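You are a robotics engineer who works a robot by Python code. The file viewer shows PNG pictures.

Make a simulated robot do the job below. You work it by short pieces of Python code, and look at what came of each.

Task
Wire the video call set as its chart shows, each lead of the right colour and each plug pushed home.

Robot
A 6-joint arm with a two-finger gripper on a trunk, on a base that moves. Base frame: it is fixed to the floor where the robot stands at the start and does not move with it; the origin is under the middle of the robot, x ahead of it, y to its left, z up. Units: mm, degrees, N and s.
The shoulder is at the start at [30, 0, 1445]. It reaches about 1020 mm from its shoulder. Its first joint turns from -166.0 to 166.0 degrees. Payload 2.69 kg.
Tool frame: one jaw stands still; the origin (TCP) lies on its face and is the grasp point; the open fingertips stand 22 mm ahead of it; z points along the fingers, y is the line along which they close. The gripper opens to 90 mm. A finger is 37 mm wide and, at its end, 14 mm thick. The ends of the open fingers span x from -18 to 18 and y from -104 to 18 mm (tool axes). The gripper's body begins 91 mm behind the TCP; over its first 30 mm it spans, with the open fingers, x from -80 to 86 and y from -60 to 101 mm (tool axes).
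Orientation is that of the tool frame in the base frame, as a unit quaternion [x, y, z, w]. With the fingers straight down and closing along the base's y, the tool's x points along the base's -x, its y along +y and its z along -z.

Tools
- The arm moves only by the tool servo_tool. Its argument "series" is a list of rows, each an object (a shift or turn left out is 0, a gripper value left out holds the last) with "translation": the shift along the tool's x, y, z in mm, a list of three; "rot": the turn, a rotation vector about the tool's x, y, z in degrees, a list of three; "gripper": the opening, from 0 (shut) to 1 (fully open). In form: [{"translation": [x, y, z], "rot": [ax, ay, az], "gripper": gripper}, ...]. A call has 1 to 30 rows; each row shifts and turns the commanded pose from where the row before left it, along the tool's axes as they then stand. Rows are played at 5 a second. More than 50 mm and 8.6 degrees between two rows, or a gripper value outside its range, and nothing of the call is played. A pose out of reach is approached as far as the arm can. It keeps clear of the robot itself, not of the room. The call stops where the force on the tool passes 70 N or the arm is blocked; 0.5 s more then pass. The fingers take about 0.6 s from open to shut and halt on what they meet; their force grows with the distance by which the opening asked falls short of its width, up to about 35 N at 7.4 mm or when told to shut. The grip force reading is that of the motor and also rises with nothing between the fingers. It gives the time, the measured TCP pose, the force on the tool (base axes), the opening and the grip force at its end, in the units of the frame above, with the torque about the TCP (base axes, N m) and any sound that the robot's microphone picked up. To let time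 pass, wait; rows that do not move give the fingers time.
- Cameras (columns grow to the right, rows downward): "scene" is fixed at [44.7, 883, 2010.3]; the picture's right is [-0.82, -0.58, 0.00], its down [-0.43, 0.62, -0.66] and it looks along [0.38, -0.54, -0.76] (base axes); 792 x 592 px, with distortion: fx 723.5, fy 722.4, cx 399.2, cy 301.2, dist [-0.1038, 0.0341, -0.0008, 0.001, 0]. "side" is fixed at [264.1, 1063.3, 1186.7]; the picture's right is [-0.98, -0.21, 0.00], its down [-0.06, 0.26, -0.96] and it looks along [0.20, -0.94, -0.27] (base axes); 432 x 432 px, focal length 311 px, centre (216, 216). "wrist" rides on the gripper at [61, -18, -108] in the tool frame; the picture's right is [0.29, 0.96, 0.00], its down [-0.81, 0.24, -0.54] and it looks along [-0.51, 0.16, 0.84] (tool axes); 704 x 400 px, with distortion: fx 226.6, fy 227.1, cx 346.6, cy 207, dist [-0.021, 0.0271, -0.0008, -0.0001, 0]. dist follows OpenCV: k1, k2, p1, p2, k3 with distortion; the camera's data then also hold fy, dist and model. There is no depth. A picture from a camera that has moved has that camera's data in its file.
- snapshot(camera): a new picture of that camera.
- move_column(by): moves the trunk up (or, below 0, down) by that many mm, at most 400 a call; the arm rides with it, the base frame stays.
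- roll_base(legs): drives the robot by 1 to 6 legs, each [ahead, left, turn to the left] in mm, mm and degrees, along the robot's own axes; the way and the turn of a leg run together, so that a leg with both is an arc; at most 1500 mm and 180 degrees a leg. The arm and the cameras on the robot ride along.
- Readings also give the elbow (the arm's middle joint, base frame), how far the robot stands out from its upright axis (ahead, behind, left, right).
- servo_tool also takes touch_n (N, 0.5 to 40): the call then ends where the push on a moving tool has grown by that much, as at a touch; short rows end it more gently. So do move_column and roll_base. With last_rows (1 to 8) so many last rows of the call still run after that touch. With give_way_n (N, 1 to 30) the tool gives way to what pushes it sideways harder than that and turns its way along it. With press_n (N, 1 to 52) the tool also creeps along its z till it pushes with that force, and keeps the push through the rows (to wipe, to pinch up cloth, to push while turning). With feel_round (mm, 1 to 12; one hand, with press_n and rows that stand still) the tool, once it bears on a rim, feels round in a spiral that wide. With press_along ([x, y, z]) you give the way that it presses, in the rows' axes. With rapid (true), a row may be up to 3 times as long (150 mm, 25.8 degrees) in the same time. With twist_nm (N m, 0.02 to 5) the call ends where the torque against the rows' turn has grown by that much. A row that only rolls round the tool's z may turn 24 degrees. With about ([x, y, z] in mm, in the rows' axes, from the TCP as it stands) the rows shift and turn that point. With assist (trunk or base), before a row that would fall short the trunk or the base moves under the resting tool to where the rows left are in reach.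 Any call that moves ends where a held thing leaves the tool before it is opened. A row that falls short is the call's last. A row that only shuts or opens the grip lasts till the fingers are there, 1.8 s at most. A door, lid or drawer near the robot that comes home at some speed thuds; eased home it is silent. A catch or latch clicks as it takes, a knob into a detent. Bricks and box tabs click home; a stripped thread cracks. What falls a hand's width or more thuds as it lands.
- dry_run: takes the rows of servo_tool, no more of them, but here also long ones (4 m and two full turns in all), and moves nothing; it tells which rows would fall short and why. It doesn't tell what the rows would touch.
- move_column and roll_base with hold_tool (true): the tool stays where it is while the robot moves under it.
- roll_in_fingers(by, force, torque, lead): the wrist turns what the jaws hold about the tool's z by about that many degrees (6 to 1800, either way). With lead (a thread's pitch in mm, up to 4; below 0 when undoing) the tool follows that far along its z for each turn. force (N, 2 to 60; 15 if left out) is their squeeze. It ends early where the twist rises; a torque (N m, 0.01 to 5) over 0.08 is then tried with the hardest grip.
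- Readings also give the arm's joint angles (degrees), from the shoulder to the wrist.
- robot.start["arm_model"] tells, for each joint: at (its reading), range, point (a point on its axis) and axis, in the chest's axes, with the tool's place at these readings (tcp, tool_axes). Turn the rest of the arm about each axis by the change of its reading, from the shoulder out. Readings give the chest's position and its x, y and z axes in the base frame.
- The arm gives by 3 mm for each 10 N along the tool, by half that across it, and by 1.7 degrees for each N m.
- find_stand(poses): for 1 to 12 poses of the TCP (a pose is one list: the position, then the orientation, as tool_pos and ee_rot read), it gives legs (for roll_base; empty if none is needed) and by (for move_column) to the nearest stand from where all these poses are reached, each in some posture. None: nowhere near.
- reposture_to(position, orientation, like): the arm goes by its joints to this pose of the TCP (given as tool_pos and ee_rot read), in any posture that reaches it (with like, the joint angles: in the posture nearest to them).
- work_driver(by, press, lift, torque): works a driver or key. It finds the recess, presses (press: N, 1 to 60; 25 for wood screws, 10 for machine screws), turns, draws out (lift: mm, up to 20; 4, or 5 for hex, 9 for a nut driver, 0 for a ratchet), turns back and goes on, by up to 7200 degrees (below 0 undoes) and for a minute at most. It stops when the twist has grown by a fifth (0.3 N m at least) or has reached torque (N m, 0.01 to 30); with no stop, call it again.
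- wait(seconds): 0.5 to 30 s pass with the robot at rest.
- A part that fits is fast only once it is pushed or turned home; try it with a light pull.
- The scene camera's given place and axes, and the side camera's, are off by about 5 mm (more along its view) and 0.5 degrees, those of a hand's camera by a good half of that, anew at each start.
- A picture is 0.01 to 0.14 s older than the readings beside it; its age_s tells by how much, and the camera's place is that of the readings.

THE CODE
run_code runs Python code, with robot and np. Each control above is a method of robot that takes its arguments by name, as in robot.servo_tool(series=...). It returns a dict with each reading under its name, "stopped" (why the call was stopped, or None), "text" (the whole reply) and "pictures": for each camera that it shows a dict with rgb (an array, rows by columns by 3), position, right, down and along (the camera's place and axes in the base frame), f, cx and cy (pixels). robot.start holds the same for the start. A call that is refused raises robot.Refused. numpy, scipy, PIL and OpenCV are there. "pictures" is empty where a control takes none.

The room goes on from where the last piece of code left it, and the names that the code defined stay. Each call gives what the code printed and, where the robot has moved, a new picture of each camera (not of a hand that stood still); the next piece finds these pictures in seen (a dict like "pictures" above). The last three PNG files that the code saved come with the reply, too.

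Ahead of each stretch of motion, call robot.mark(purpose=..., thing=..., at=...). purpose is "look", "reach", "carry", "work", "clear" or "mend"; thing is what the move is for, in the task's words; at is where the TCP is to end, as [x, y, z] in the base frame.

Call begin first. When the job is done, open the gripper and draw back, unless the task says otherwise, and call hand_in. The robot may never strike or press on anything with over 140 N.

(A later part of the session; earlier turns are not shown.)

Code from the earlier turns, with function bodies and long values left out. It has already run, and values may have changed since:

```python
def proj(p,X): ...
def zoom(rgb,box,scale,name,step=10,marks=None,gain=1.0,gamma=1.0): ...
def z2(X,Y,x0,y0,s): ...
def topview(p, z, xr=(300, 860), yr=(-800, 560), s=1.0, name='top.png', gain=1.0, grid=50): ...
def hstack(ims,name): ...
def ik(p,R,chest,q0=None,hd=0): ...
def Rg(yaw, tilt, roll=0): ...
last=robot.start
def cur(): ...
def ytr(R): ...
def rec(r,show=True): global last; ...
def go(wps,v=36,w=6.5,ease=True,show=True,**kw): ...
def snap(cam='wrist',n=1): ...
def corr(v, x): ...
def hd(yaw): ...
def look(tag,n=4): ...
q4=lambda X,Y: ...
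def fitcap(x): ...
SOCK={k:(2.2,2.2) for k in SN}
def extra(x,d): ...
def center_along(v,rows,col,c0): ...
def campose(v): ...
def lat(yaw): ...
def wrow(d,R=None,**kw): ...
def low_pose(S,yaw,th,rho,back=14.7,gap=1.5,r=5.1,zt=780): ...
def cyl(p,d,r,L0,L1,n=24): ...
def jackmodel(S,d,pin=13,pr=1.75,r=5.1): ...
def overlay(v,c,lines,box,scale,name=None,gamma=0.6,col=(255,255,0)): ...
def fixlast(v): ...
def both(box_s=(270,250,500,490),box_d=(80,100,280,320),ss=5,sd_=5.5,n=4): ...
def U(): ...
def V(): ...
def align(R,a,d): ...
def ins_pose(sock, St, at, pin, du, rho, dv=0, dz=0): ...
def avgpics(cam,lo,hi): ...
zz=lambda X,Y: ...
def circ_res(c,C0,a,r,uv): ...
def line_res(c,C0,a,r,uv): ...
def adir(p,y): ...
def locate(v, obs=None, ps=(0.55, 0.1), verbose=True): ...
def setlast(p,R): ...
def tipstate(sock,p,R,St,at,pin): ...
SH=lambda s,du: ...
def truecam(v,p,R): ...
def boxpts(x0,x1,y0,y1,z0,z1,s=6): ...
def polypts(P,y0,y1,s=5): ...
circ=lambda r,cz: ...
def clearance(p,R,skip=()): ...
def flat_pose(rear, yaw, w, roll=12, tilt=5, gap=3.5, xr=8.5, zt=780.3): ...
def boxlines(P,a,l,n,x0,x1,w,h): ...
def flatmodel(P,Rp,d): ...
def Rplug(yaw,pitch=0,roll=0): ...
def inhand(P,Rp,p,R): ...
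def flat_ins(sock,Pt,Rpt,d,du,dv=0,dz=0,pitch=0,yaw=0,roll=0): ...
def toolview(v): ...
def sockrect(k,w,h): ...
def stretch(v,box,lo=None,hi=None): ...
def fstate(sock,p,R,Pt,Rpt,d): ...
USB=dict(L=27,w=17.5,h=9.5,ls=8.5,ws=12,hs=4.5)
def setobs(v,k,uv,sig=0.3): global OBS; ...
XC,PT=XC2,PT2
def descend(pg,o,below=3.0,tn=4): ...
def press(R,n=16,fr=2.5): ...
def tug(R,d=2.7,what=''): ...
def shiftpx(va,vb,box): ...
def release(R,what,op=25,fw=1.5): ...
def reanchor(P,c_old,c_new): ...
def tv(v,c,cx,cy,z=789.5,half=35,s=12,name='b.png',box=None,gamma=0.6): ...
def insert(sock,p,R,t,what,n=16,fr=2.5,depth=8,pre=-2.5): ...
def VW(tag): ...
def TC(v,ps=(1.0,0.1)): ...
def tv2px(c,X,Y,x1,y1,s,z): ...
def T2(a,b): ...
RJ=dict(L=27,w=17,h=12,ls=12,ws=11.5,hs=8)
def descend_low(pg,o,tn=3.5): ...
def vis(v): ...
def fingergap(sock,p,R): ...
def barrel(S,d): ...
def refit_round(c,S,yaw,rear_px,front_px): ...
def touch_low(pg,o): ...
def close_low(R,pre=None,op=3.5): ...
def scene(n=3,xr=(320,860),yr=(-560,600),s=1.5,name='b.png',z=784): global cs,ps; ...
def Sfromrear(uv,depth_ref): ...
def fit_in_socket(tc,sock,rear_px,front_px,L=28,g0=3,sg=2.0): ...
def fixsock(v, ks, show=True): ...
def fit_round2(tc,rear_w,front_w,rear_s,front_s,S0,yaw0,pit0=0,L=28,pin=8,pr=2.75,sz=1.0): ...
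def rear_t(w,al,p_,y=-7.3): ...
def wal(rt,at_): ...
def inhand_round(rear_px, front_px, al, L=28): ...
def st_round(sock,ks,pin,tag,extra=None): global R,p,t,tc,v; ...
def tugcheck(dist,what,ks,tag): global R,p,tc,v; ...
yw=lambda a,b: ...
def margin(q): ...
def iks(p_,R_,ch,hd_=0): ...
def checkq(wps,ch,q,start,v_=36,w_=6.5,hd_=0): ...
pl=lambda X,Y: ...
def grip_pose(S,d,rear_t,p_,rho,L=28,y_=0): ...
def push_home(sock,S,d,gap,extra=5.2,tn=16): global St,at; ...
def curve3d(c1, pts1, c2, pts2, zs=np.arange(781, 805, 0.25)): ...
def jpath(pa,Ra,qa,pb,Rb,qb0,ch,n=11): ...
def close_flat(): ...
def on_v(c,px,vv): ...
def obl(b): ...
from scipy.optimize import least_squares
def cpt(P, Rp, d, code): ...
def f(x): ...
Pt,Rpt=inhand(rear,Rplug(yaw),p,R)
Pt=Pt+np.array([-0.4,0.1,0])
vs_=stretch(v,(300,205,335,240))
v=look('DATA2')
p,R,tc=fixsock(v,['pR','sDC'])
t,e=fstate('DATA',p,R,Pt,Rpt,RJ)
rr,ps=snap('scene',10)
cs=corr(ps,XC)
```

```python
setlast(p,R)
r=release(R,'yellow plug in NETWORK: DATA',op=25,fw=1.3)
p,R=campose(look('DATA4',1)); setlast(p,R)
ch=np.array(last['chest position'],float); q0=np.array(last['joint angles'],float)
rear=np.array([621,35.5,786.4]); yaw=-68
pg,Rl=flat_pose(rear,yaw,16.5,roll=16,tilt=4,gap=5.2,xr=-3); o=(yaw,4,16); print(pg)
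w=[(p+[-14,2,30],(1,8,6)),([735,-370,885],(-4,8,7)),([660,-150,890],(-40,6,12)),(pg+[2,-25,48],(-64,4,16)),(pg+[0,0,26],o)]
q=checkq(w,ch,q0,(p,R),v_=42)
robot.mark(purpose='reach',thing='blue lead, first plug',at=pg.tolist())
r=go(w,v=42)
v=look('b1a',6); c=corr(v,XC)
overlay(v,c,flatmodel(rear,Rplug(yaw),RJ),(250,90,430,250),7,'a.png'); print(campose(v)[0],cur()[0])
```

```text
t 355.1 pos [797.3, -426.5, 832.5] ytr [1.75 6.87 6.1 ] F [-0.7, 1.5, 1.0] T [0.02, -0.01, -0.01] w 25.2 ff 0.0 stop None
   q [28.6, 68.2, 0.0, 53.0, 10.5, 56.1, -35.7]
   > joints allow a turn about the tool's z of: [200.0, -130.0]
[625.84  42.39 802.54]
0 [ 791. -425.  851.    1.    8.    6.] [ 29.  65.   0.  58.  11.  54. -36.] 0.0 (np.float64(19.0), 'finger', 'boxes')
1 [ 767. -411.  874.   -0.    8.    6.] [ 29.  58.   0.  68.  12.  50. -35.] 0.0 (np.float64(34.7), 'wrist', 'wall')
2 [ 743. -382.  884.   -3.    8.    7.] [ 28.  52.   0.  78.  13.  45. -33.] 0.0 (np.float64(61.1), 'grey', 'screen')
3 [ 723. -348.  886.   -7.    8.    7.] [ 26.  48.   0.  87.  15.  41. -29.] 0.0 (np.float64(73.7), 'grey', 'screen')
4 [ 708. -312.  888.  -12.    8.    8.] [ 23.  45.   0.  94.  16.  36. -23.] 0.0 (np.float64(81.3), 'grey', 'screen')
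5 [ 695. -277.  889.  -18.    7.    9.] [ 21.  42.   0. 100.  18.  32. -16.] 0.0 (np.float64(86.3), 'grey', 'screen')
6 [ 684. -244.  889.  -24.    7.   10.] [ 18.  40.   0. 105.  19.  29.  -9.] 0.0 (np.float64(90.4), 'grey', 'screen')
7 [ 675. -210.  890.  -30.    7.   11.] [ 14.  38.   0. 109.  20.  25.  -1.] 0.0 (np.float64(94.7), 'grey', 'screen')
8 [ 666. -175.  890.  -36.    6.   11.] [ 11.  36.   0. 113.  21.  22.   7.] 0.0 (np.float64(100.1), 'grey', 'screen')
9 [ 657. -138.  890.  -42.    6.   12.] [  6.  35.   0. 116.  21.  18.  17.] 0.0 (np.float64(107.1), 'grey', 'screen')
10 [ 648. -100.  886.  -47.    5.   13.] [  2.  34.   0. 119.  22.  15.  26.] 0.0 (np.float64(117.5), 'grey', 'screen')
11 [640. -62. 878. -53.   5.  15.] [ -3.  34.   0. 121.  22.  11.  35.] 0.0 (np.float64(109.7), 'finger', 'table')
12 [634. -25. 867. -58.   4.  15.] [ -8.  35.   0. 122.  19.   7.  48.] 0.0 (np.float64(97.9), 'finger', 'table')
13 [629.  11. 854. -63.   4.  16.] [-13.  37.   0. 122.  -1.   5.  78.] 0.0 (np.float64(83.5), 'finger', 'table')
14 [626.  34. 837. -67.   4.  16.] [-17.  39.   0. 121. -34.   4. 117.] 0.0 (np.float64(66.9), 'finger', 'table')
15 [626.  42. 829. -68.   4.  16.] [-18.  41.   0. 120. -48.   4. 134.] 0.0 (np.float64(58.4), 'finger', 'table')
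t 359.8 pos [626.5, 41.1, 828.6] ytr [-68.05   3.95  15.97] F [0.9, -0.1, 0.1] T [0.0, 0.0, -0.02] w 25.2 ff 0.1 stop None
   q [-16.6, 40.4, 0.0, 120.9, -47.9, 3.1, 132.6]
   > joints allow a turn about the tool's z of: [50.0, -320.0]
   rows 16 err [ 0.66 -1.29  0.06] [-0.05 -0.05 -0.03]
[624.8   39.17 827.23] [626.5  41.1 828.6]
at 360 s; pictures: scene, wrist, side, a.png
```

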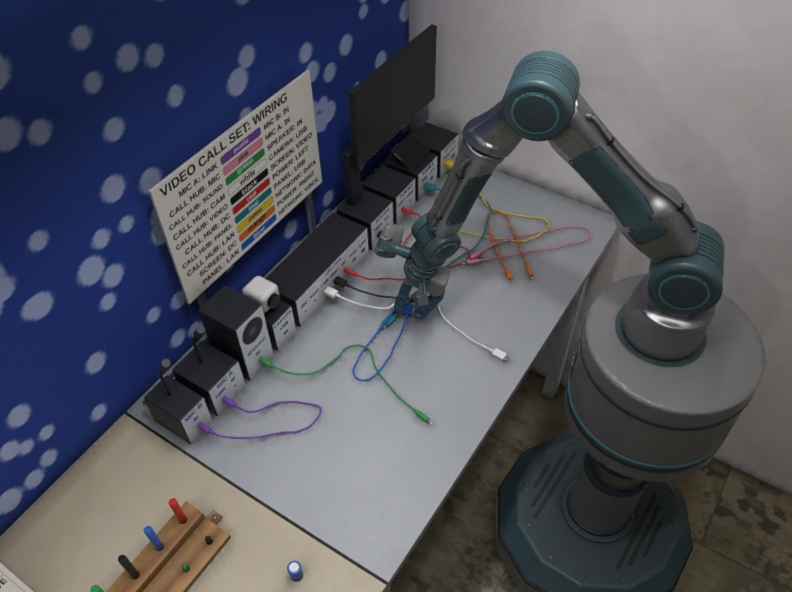

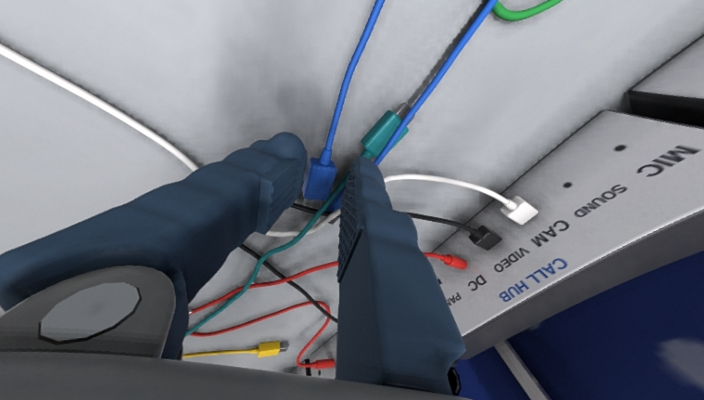

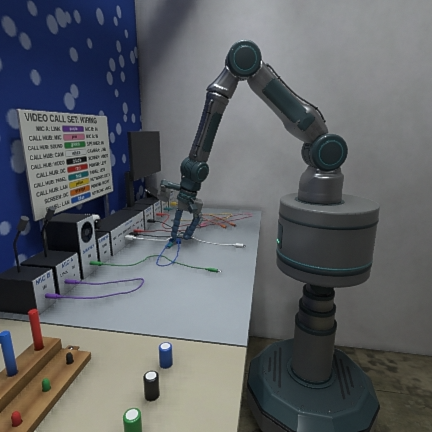

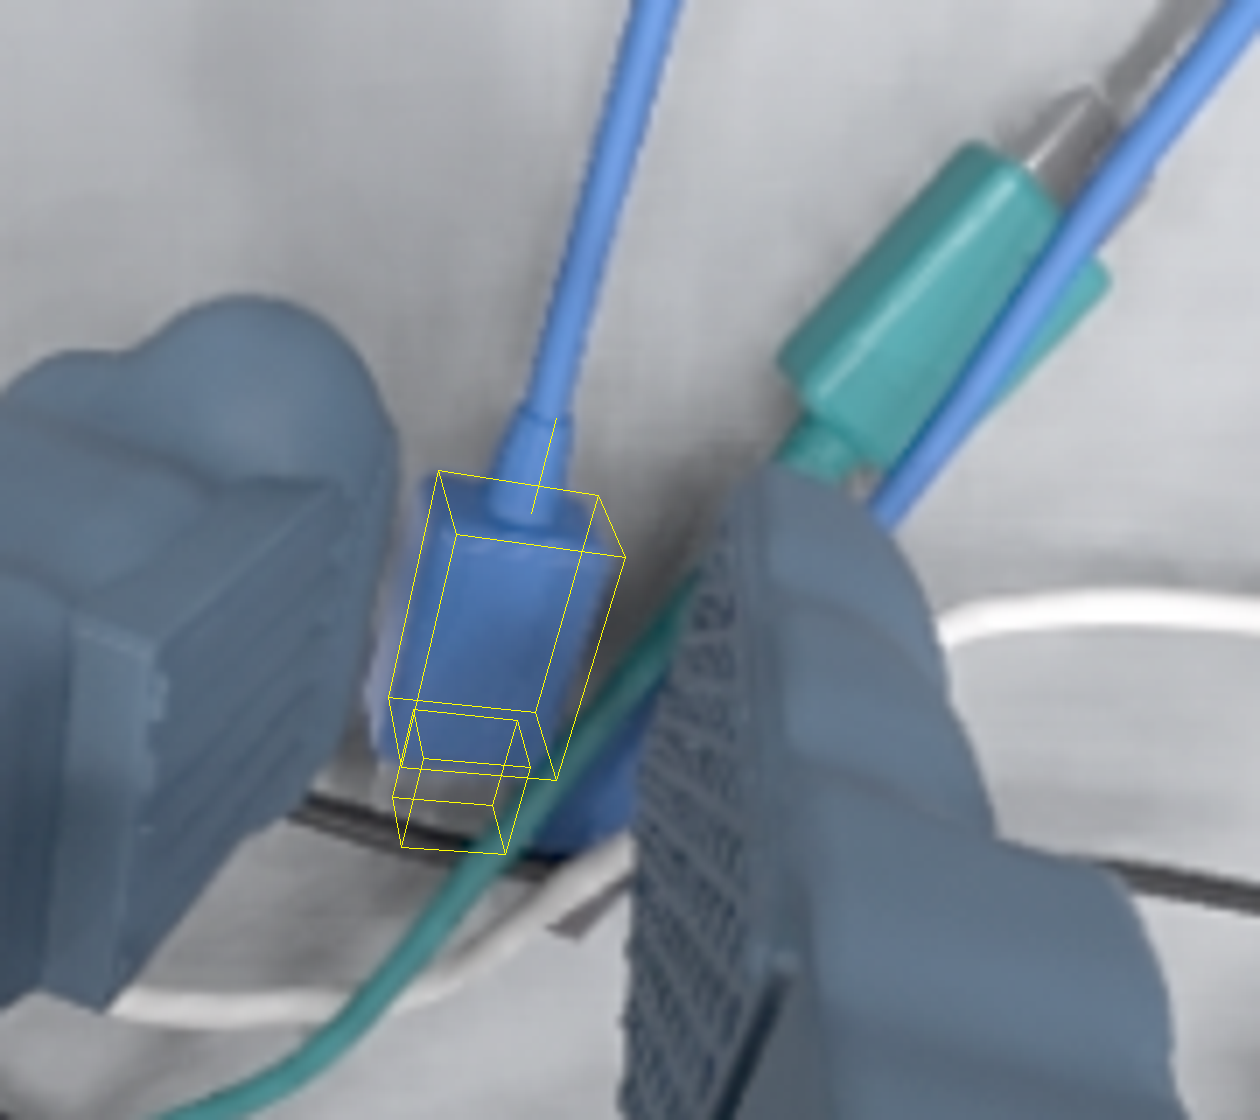

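```python
print(vis(v))
p,R,tc=fixsock(v,['hMIC','hSND'])
def fitflat(c,obs,x0,d,z=None,free=''):
    def f(x):
        P=np.array([x[0],x[1],(780.3+d['h']/2) if z is None else z])
        return np.ravel([proj(c,cpt(P,Rplug(x[2]),d,cd_))-px for cd_,px in obs])
    s=least_squares(f,x0); print('fit',s.x.round(2),s.fun.round(1)); return np.array([s.x[0],s.x[1],780.3+d['h']/2 if z is None else z]),s.x[2]
zz=lambda X,Y:z2(X,Y,250,90,7)
obs=[(('b',0,-1,-1),zz(420,477)),(('b',0,1,-1),zz(585,500)),(('b',0,1,1),zz(612,560)),(('b',0,-1,1),zz(440,540)),(('b',1,-1,1),zz(380,765))]
B1,by=fitflat(tc,obs,[621,35,-68],RJ)
obs=[(('b',1,1,-1),zz(968,138)),(('b',0,1,-1),zz(773,365)),(('b',0,1,1),zz(803,408)),(('b',1,1,1),zz(1017,160)),(('b',1,-1,1),zz(1117,277))]
T1,ty=fitflat(tc,obs,[645,60,90],dict(USB,w=16.5))
L=flatmodel(B1,Rplug(by),RJ)+flatmodel(T1,Rplug(ty),dict(USB,w=16.5))
hstack([overlay(v,tc,L,(280,90,430,250),6),overlay(ps,cs,L,(370,285,425,340),17)],'a.png')
C=curve3d(tc,[zz(695,585),zz(620,690),zz(550,780),zz(480,860),zz(400,970),zz(330,1045)],cs,[(394,315),(399,310),(404.5,303.5),(409,298.5),(413,294),(417,290.5),(422,288),(427,286.5)],zs=np.arange(781,815,0.25))
```

```text
{'hMIC': [619, 150], 'hSND': [567, 186], 'hCAM': [526, 217], 'hVID': [492, 242], 'hDC': [462, 265], 'hPAN': [436, 285], 'hLAN': [413, 302], 'sVID': [378, 328], 'sDC': [361, 341], 'pL': [333, 362], 'pR': [320, 372], 'pUSB': [299, 388], 'pLAN': [288, 396], 'DATA': [270, 411], 'VOICE': [261, 418]}
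locate d [ 0.87 -0.79  0.55 -0.02 -0.04 -0.04] res [-0.4  0.6  0.5 -0.2] p [625.69  38.3  827.84] [-68.12   3.92  16.1 ]
[('hMIC', [0.2, -0.3]), ('hSND', [-0.2, 0.1])]
fit [621.07  33.28 -68.98] [ 0.5 -0.5 -0.3  0.1 -0.5  0.4  0.  -0.5  0.4  0.5]
fit [644.54  58.3   87.7 ] [ 0.2 -0.5  0.4 -0.4  0.3 -0.5 -0.9  1.2 -0.  -0. ]
[645.   34.8 781. ] 0.66
[646.2  19.8 781. ] 0.27
[646.7   5.7 781. ] 0.28
[646.3  -8.  781. ] 0.49
[647.5 -27.3 781. ] 0.11
[644.7 -39.7 784. ] 0.0
at 360 s; pictures: a.png
```

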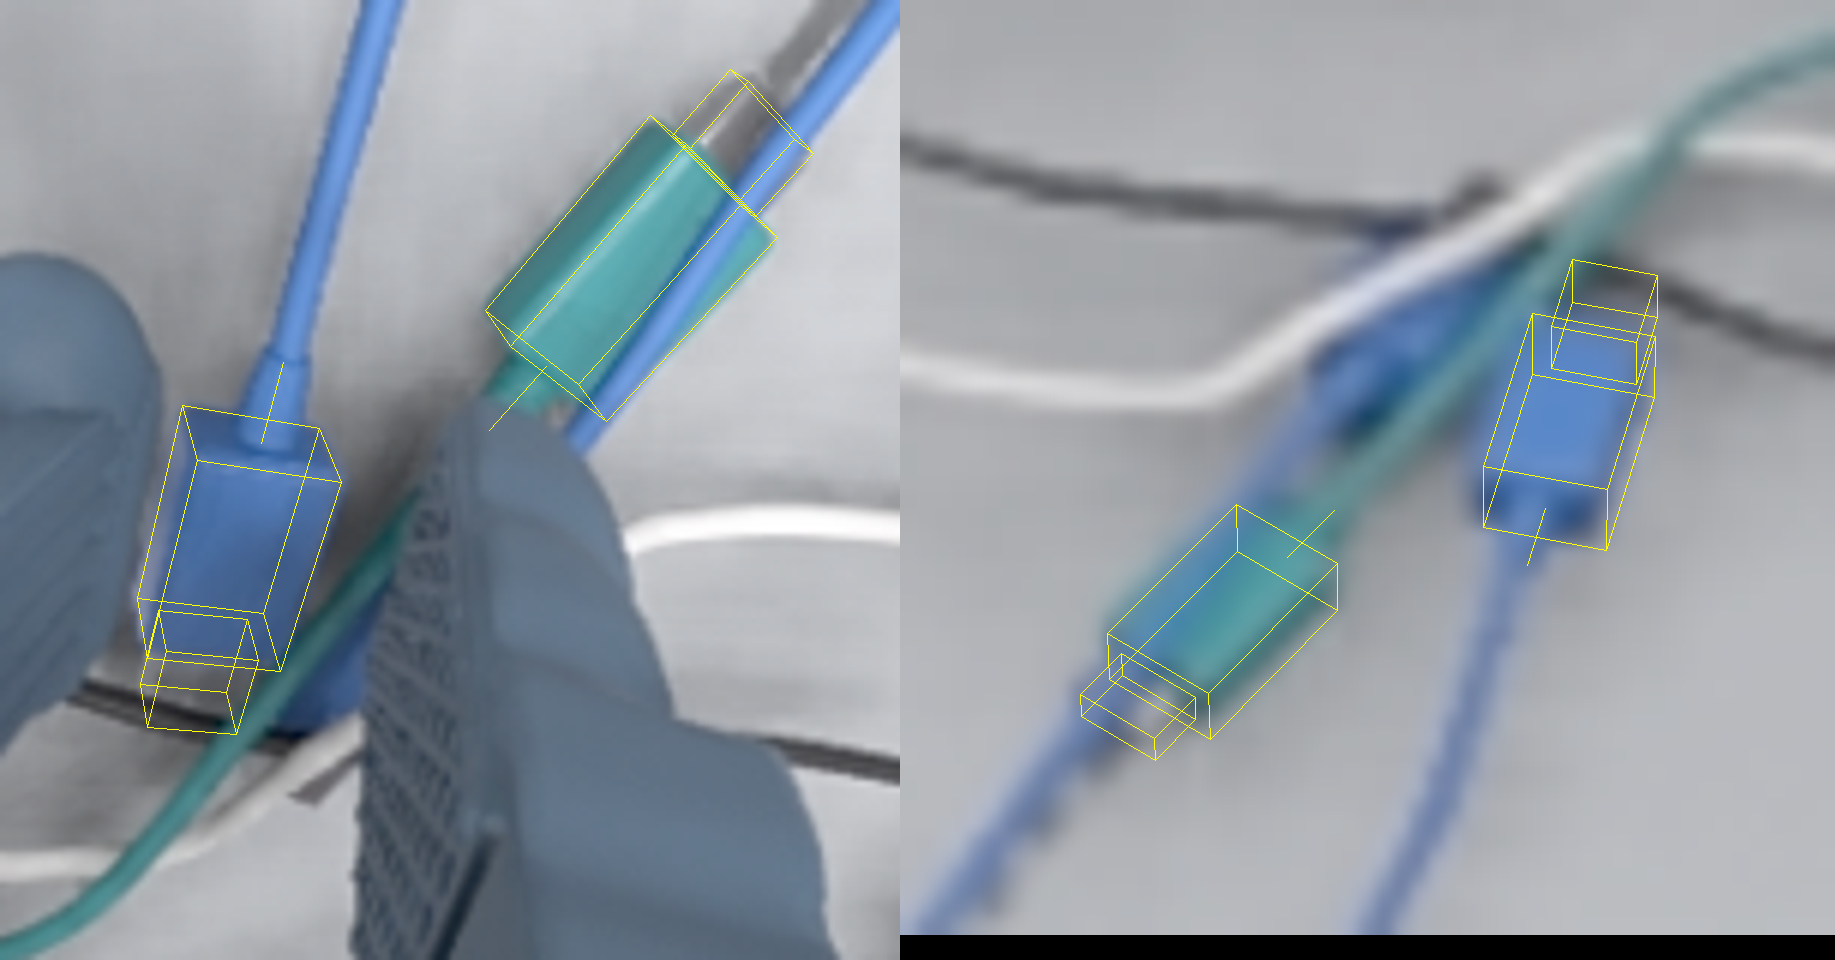

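```python
ch=np.array(last['chest position'],float); q0=np.array(last['joint angles'],float)
rear=B1.copy(); yaw=by
for roll,tilt in ((16,4),(13,4),(12,5),(12,2),(10,4)):
    pg,Rl=flat_pose(rear,yaw,16.5,roll=roll,tilt=tilt,gap=12.3*np.tan(np.radians(roll))+1.0,xr=-3.5)
    q=q0
    out=[]
    for s_ in (0.33,0.66,1):
        q,e=ik(p+(pg-p)*s_,Rg(yaw,4+(tilt-4)*s_,16+(roll-16)*s_),ch,q); out.append(q[4:].round())
    Pt_,Rpt_=inhand(rear,Rplug(yaw),pg,Rl); ph,oh=flat_ins('pLAN',Pt_,Rpt_,RJ,11.5,pitch=1.5)
    print(roll,tilt,pg.round(1),out,clearance(ph,Rg(*oh)))
```

```text
16 4 [625.2  40.3 802.5] [array([-63.,   3., 149.]), array([-78.,   3., 165.]), array([-86.,   3., 172.])] [(np.float64(10.6), 'grey', 'screen'), (np.float64(14.8), 'finger', 'boxes'), (np.float64(26.9), 'motor', 'panel1')]
13 4 [625.7  40.5 802.8] [array([-44.,   4., 130.]), array([-39.,   5., 125.]), array([-35.,   6., 121.])] [(np.float64(10.7), 'grey', 'screen'), (np.float64(14.8), 'finger', 'boxes'), (np.float64(27.9), 'motor', 'panel1')]
12 5 [625.6  40.9 803.2] [array([-43.,   5., 129.]), array([-39.,   6., 125.]), array([-35.,   7., 122.])] [(np.float64(13.6), 'grey', 'screen'), (np.float64(15.8), 'finger', 'boxes'), (np.float64(29.6), 'motor', 'panel1')]
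12 2 [626.2  39.8 802.4] [array([-31.,   4., 117.]), array([-18.,   5., 103.]), array([-9.,  6., 94.])] [(np.float64(5.1), 'grey', 'screen'), (np.float64(13.0), 'finger', 'boxes'), (np.float64(25.7), 'motor', 'panel1')]
10 4 [626.2  40.7 803.1] [array([-33.,   6., 119.]), array([-25.,   8., 111.]), array([-20.,  10., 106.])] [(np.float64(10.8), 'grey', 'screen'), (np.float64(14.9), 'finger', 'boxes'), (np.float64(29.2), 'motor', 'panel1')]
at 360 s; pictures: none, as the robot has not moved
```

```python
pg,Rl=flat_pose(rear,yaw,16.5,roll=12,tilt=4,gap=3.9,xr=-3.5); o=(yaw,4,12)
setlast(p,R)
r=go([(pg+[0,0,14],o)],v=8,w=2.5,ease=False)
v=look('b1b',4); p,R,tc=fixsock(v,['hMIC','hSND'],False); setlast(p,R); print(p-pg)
r=descend(pg,o,below=3.0)
v=look('b1c',6); p,R,tc=fixsock(v,['hMIC','hSND'],False); print(p-pg, ytr(R))
overlay(v,tc,flatmodel(rear,Rplug(yaw),RJ),(270,110,410,250),8,'a.png',gamma=0.5)
```

```text
t 361.2 pos [626.0, 43.7, 818.2] ytr [-68.97   4.27  12.26] F [0.0, 0.2, 0.2] T [-0.02, -0.03, 0.02] w 25.2 ff 0.0 stop None
   q [-17.5, 42.3, 0.0, 117.7, -26.1, 8.1, 112.4]
   > joints allow a turn about the tool's z of: [60.0, -280.0]
   rows 2 err [-0.11  3.05  1.27] [0.02 0.27 0.26]
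[ 0.52  1.5  14.38]
t 363.4 pos [625.8, 42.6, 803.6] ytr [-68.62   3.74  11.86] F [-0.1, -0.3, 0.9] T [-0.01, 0.0, 0.02] w 25.2 ff 0.1 stop stopped in row 8: the force on the tool changed by as much as was asked; the commanded pose now lies on the row's line, as far along as the tool got
   q [-17.1, 44.1, 0.0, 117.3, -25.1, 6.9, 110.7]
   > joints allow a turn about the tool's z of: [70.0, -280.0]
   > stopped in row 8: the force on the tool changed by as much as was asked; the commanded pose now lies on the row's line, as far along as the tool got
[-1.86 -0.07  1.71] [-68.75   3.8   11.99]
at 364 s; pictures: scene, wrist, side, a.png
```

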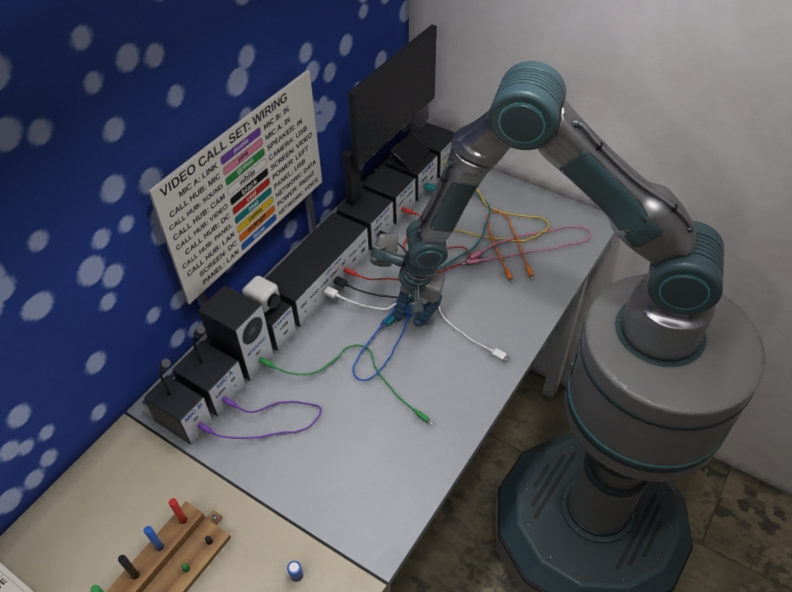

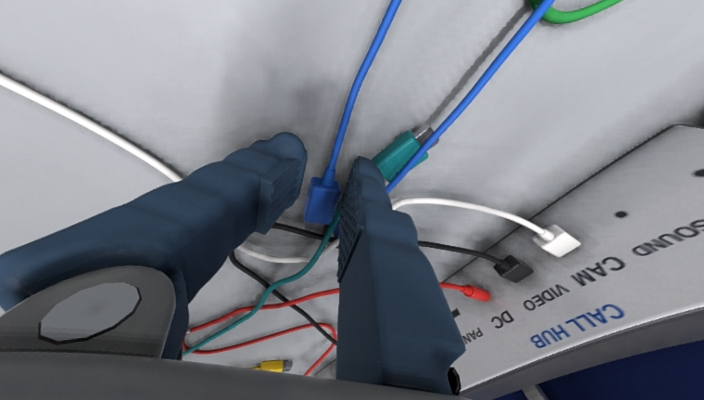

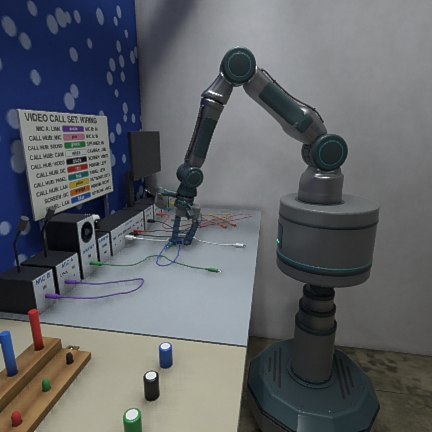

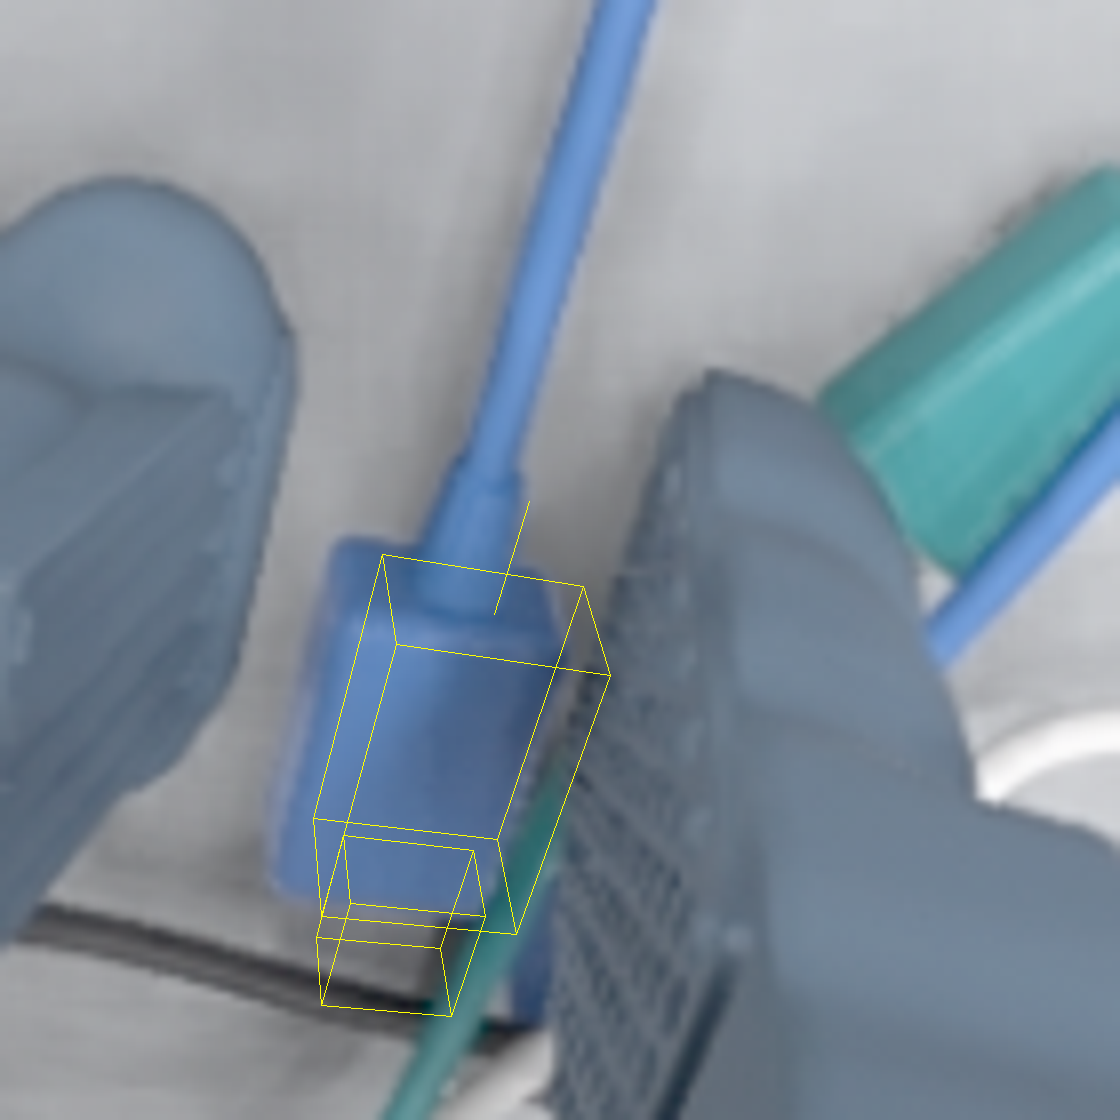

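```python
R=cur()[1]
r=rec(robot.servo_tool(series=[wrow([0,0,-1.0]+1.0*hd(yaw),R,gripper=20.5/90),wrow([0,0,-1.0],R),{}, {'gripper':0}]))
v=look('b1d',6); c=toolview(v); p,R=campose(v)
Pt,Rpt=inhand(rear,Rplug(yaw),p,R); Pt[1]=-10.0; print(p,Pt)
overlay(v,c,flatmodel(Pt,Rpt,RJ),(280,140,380,250),10,'a.png',gamma=0.5)
```

```text
t 364.9 pos [624.8, 41.1, 801.9] ytr [-68.61   3.84  11.93] F [-1.8, 0.9, 3.2] T [-0.01, -0.02, 0.0] w 16.8 ff 34.5 stop None
   q [-17.0, 44.2, 0.0, 117.2, -25.3, 6.9, 110.8]
   > mean force: [-0.46, 0.25, 3.26]
   > joints allow a turn about the tool's z of: [70.0, -280.0]
[625.12  41.58 803.24] [ -5.21 -10.    15.43]
at 365 s; pictures: scene, wrist, side, a.png
```

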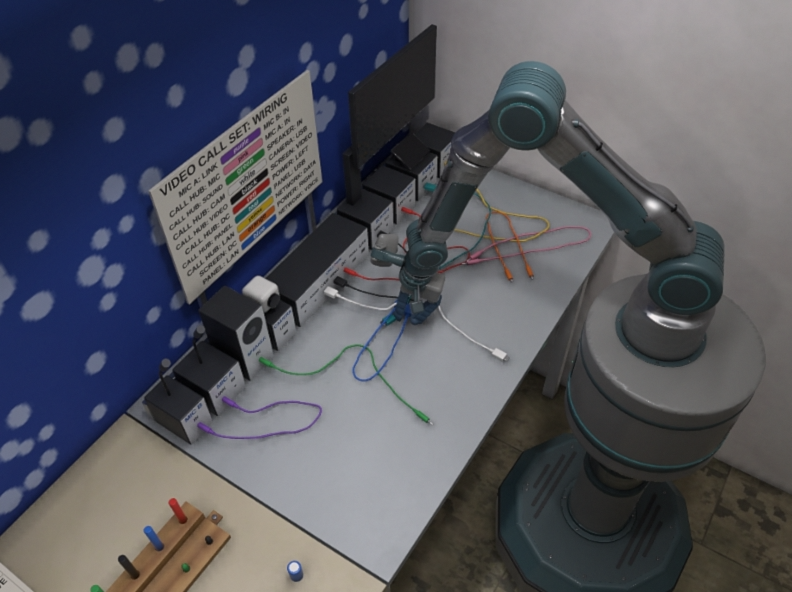

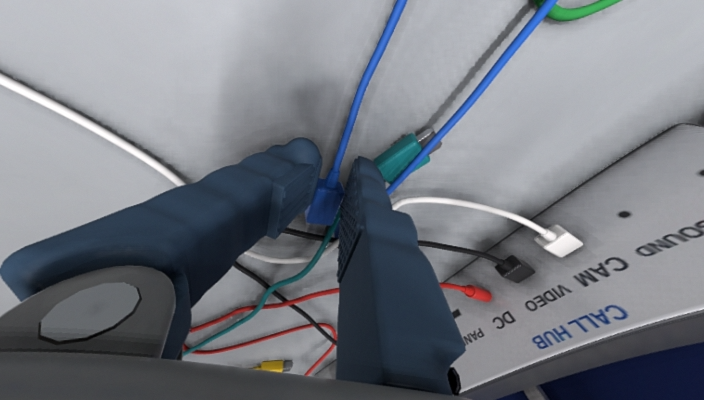

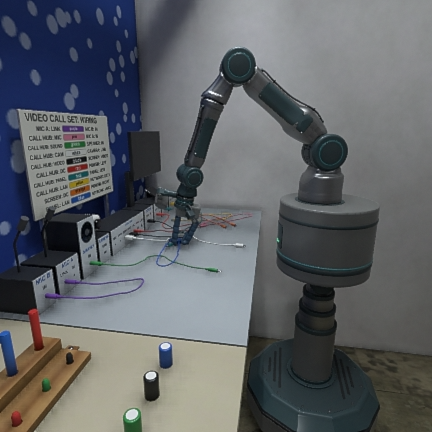

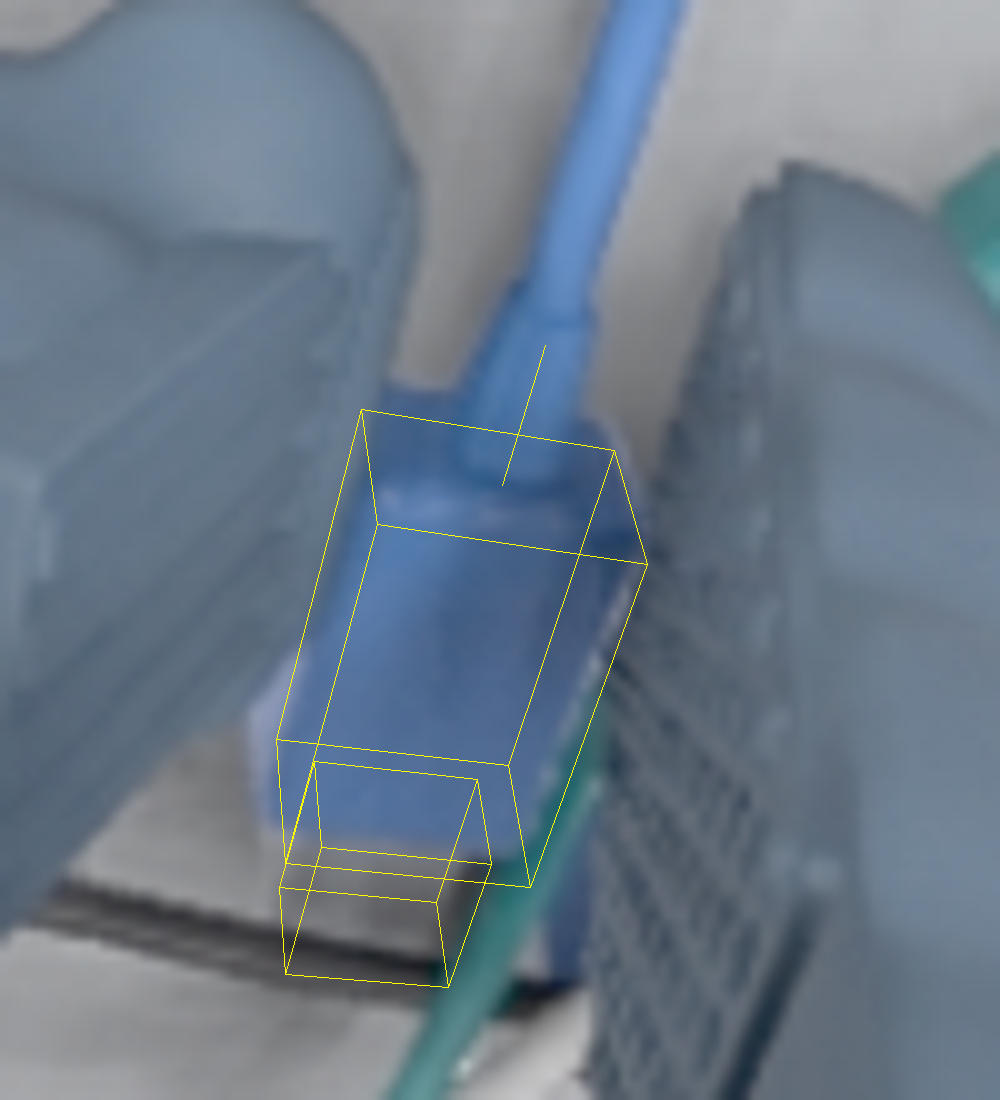

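```python
Pt=Pt+np.array([2.3,0,0])
p,R=campose(v); setlast(p,R); ch=np.array(last['chest position'],float); q0=np.array(last['joint angles'],float)
pi_,oi=flat_ins('pLAN',Pt,Rpt,RJ,-10,pitch=-1.5); print(pi_,oi)
w1=[(p-8*hd(yaw)-4*lat(yaw)+[0,0,14],(-69,4,10)),([600,20,880],(-70,2,4)),([560,-70,975],(-72,0,0)),([520,-170,1020],(-72,0,0))]
w2=[([470,-275,1025],(-68,0,0))]
w3=[([560,-345,965],(-42,3,4)),([690,-362,870],(-10,5,10)),(pi_-[14,0,-1],oi),(pi_,oi)]
q=checkq(w1+w2+w3,ch,q0,(p,R),v_=36)
```

```text
[ 765.86 -358.37  830.36] [ 3.08  5.52 11.9 ]
0 [618.  48. 818. -69.   4.  10.] [-18.  43.   0. 117. -19.  11. 106.] 0.0 (np.float64(55.0), 'finger', 'table')
1 [609.  38. 850. -70.   3.   6.] [-17.  38.   0. 117.  -9.  18.  96.] 0.0 (np.float64(91.1), 'finger', 'table')
2 [600.  21. 879. -70.   2.   4.] [-15.  34.   0. 118.  -4.  24.  89.] 0.0 (np.float64(123.4), 'finger', 'table')
3 [591.   2. 906. -71.   1.   3.] [-13.  30.   0. 119.  -2.  28.  85.] 0.0 (np.float64(153.1), 'finger', 'table')
4 [581. -20. 932. -71.   1.   1.] [-10.  27.   0. 120.  -1.  32.  82.] 0.0 (np.float64(173.2), 'grey', 'screen')
5 [571. -44. 955. -72.   0.   0.] [ -7.  23.   0. 121.  -0.  35.  79.] 0.0 (np.float64(174.6), 'grey', 'screen')
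6 [560. -70. 975. -72.   0.   0.] [ -4.  20.   0. 123.   0.  38.  76.] 0.0 (np.float64(182.1), 'grey', 'screen')
7 [549. -98. 993. -72.   0.   0.] [ -0.  17.   0. 124.   0.  40.  72.] 0.0 (np.float64(194.2), 'grey', 'screen')
8 [ 537. -127. 1008.  -72.    0.    0.] [  4.  14.   0. 125.   0.  41.  68.] 0.0 (np.float64(206.7), 'grey', 'screen')
9 [ 525. -158. 1018.  -72.    0.    0.] [  8.  12.   0. 126.   0.  42.  64.] 0.0 (np.float64(220.3), 'grey', 'screen')
10 [ 510. -189. 1022.  -72.    0.    0.] [ 13.  10.   0. 127.   0.  43.  59.] 0.0 (np.float64(236.2), 'grey', 'screen')
11 [ 493. -219. 1023.  -71.    0.    0.] [ 18.   9.   0. 128.   0.  43.  53.] 0.0 (np.float64(254.0), 'grey', 'screen')
12 [ 477. -250. 1025.  -70.    0.    0.] [ 23.   8.   0. 129.   0.  43.  47.] 0.0 (np.float64(231.5), 'wrist', 'wall')
13 [ 471. -284. 1024.  -67.    0.    0.] [ 28.  10.   0. 128.   0.  43.  39.] 0.0 (np.float64(196.6), 'wrist', 'wall')
14 [ 490. -308. 1012.  -61.    1.    1.] [ 30.  14.   0. 124.   1.  41.  31.] 0.0 (np.float64(168.5), 'wrist', 'wall')
15 [ 512. -324.  997.  -55.    2.    2.] [ 31.  18.   0. 121.   2.  39.  23.] 0.0 (np.float64(148.8), 'wrist', 'wall')
16 [ 535. -336.  982.  -49.    2.    3.] [ 31.  22.   0. 118.   3.  37.  15.] 0.0 (np.float64(132.7), 'wrist', 'wall')
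17 [ 558. -345.  966.  -42.    3.    4.] [ 31.  26.   0. 115.   6.  36.   7.] 0.0 (np.float64(119.4), 'wrist', 'wall')
18 [ 582. -350.  949.  -36.    3.    5.] [ 31.  29.   0. 111.   8.  36.  -1.] 0.0 (np.float64(108.3), 'wrist', 'wall')
19 [ 606. -355.  931.  -30.    4.    6.] [ 31.  34.   0. 107.  11.  36.  -9.] 0.0 (np.float64(97.5), 'wrist', 'wall')
20 [ 631. -358.  913.  -24.    4.    7.] [ 30.  38.   0. 102.  13.  37. -16.] 0.0 (np.float64(87.6), 'wrist', 'wall')
21 [ 656. -361.  894.  -18.    5.    9.] [ 30.  43.   0.  97.  15.  39. -23.] 0.0 (np.float64(78.4), 'wrist', 'wall')
22 [ 683. -362.  875.  -12.    5.   10.] [ 29.  48.   0.  90.  16.  41. -30.] 0.0 (np.float64(71.2), 'wrist', 'wall')
23 [ 707. -361.  857.   -5.    5.   11.] [ 29.  52.   0.  84.  17.  44. -35.] 0.0 (np.float64(66.1), 'wrist', 'wall')
24 [ 731. -359.  839.    1.    5.   12.] [ 28.  57.   0.  77.  17.  48. -40.] 0.0 (np.float64(61.9), 'wrist', 'wall')
25 [ 755. -358.  831.    3.    6.   12.] [ 27.  61.   0.  70.  17.  51. -40.] 0.0 (np.float64(47.6), 'finger', 'boxes')
26 [ 766. -358.  830.    3.    6.   12.] [ 26.  62.   0.  67.  17.  53. -39.] 0.0 (np.float64(37.2), 'finger', 'boxes')
at 365 s; pictures: none, as the robot has not moved
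```

```python
robot.mark(purpose='carry',thing='blue lead, first plug to PANEL: LAN',at=pi_.tolist())
r=go(w1,v=28)
scene(3,xr=(380,860),yr=(-540,260),s=2)
v=look('b1e',4); overlay(v,toolview(v),flatmodel(Pt,Rpt,RJ),(280,140,380,250),10,'a.png',gamma=0.5)
```

```text
t 369.0 pos [522.0, -173.2, 1019.2] ytr [-72.18  -0.35  -0.11] F [0.1, -0.6, 0.0] T [0.0, -0.03, 0.0] w 16.8 ff 34.7 stop None
   q [10.5, 11.7, 0.0, 125.8, 0.3, 42.8, 61.3]
   > joints allow a turn about the tool's z of: [110.0, -230.0]
   rows 15 err [ 2.  -3.2 -0.8] [-0.18 -0.35 -0.11]
at 369 s; pictures: scene, wrist, side, b.png, a.png
```

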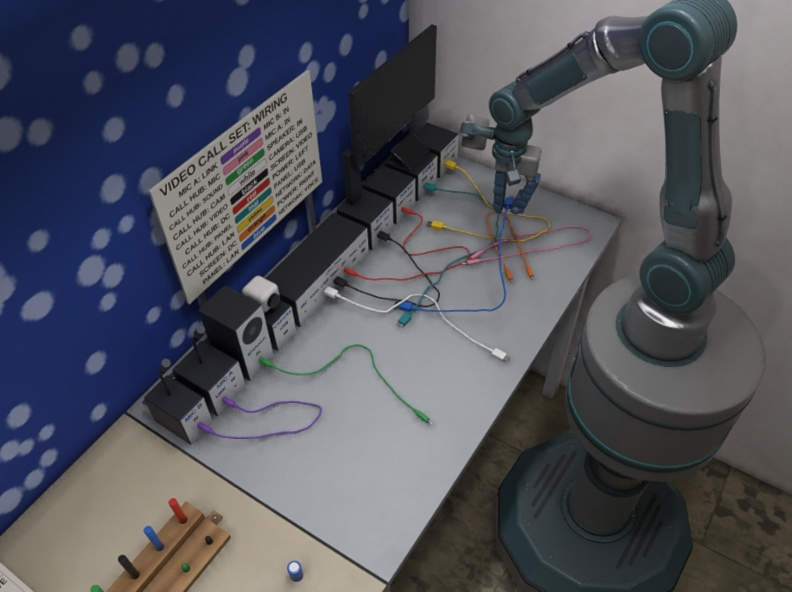

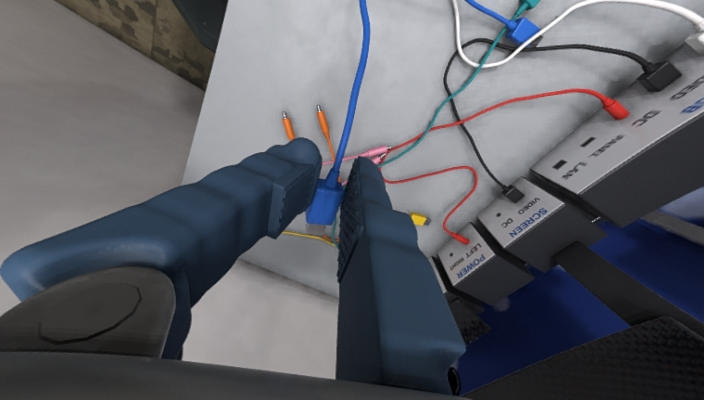

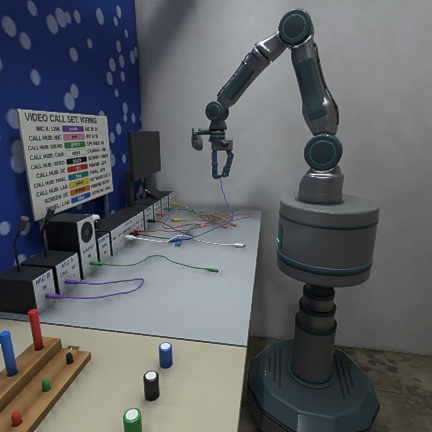

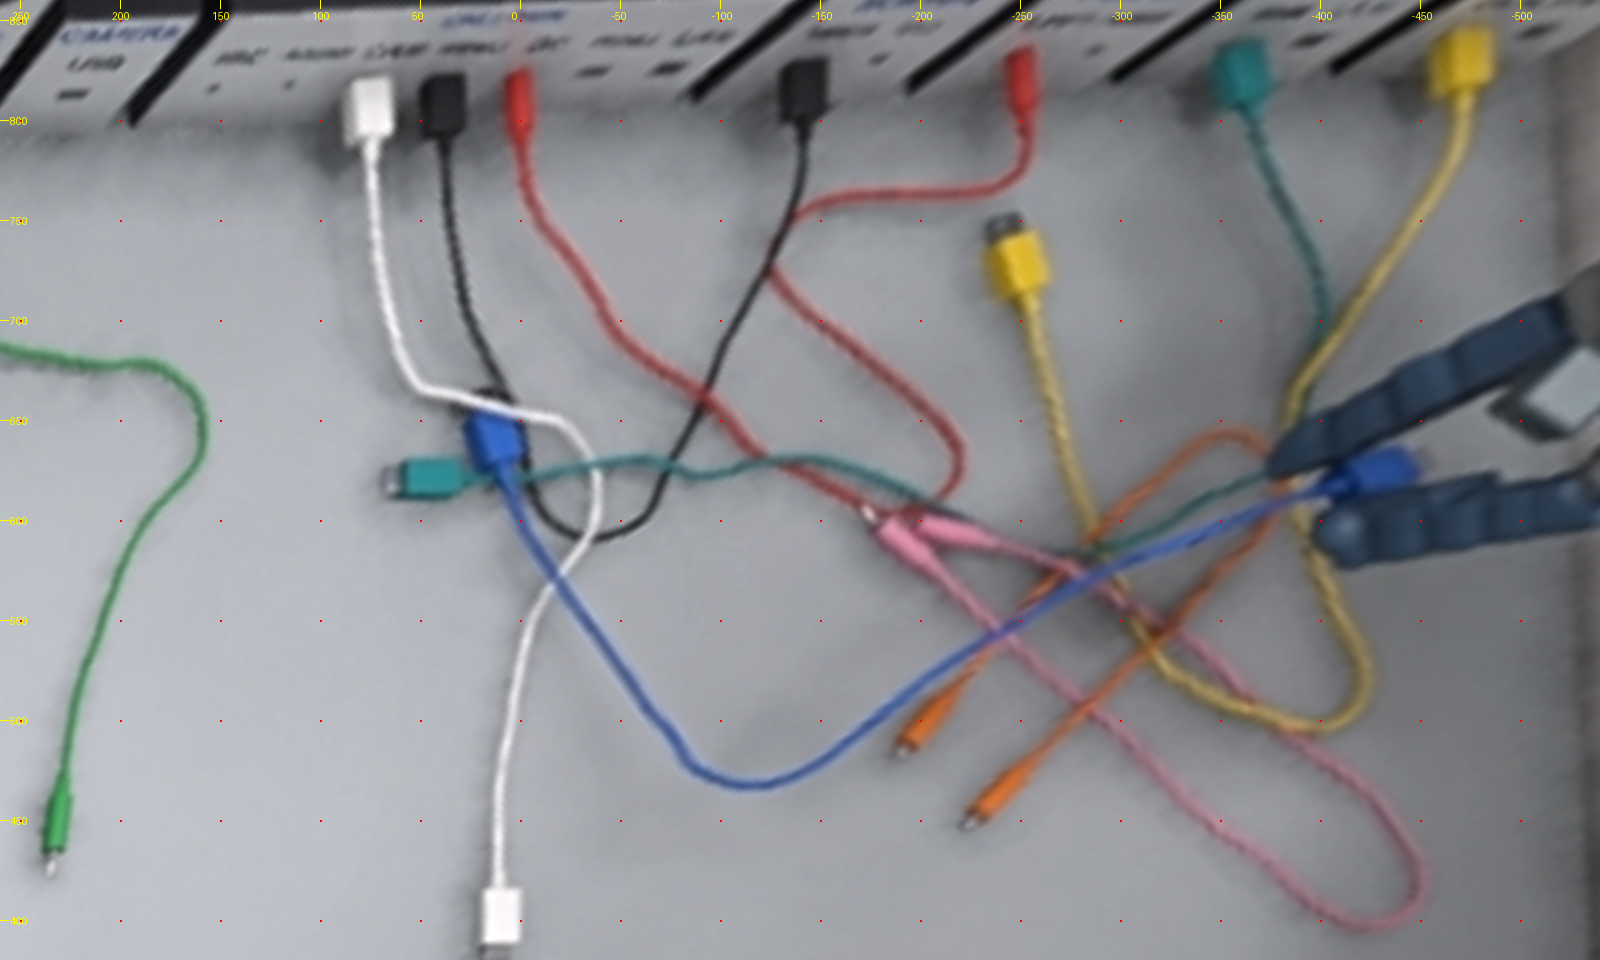

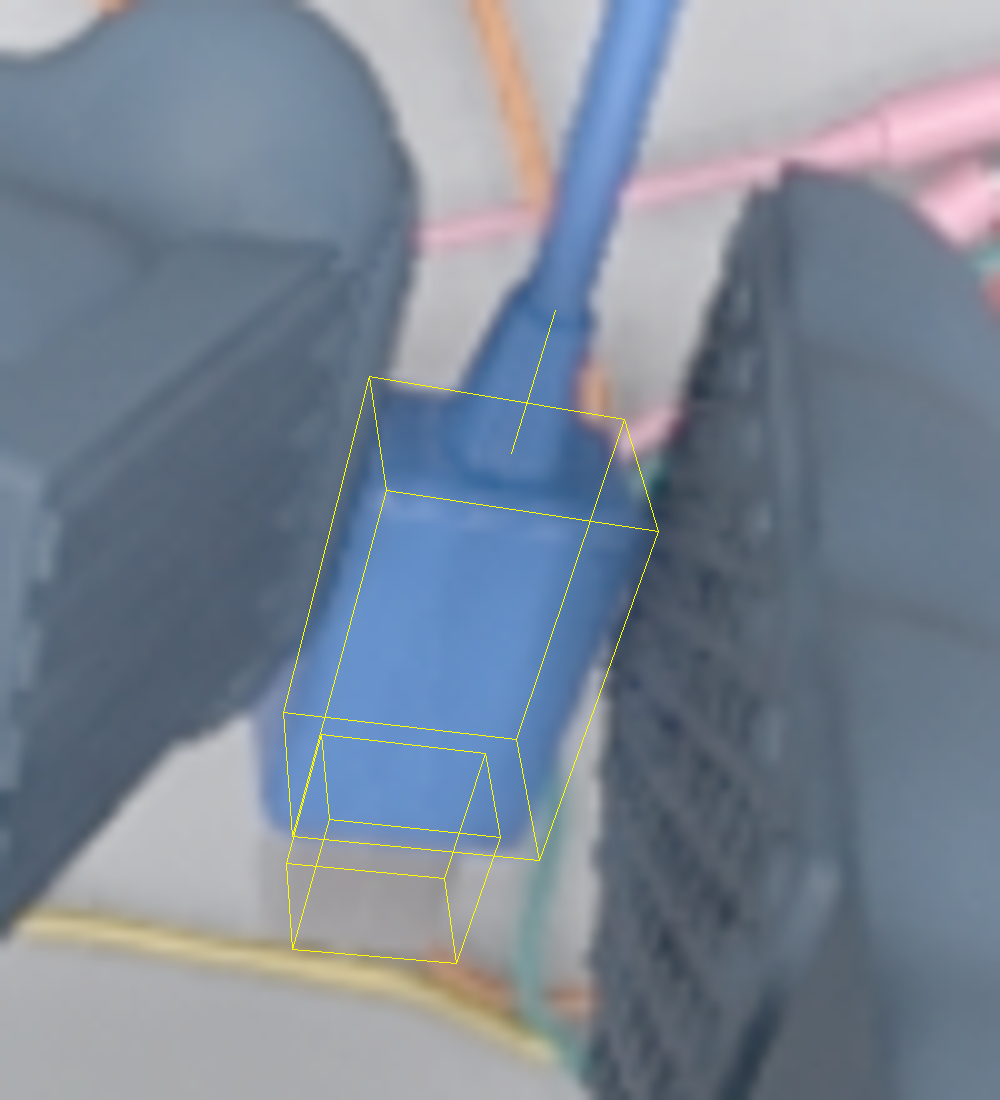

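```python
r=go([([485,-235,1022],(-74,0,0)),([455,-300,1020],(-74,0,0))],v=18)
scene(3,xr=(380,860),yr=(-540,260),s=2)
zoom(ps['rgb'],(390,260,510,350),10,'a.png',gamma=0.8)
```

```text
t 371.5 pos [454.5, -298.2, 1018.3] ytr [-73.65  -0.16   0.02] F [-0.5, 0.4, -1.1] T [-0.01, 0.01, -0.04] w 16.8 ff 35.0 stop None
   q [31.3, 9.5, 0.0, 128.8, 0.3, 41.7, 42.0]
   > joints allow a turn about the tool's z of: [130.0, -210.0]
   rows 10 err [-0.5  1.8 -1.7] [ 0.35 -0.16  0.02]
at 372 s; pictures: scene, wrist, side, b.png, a.png
```

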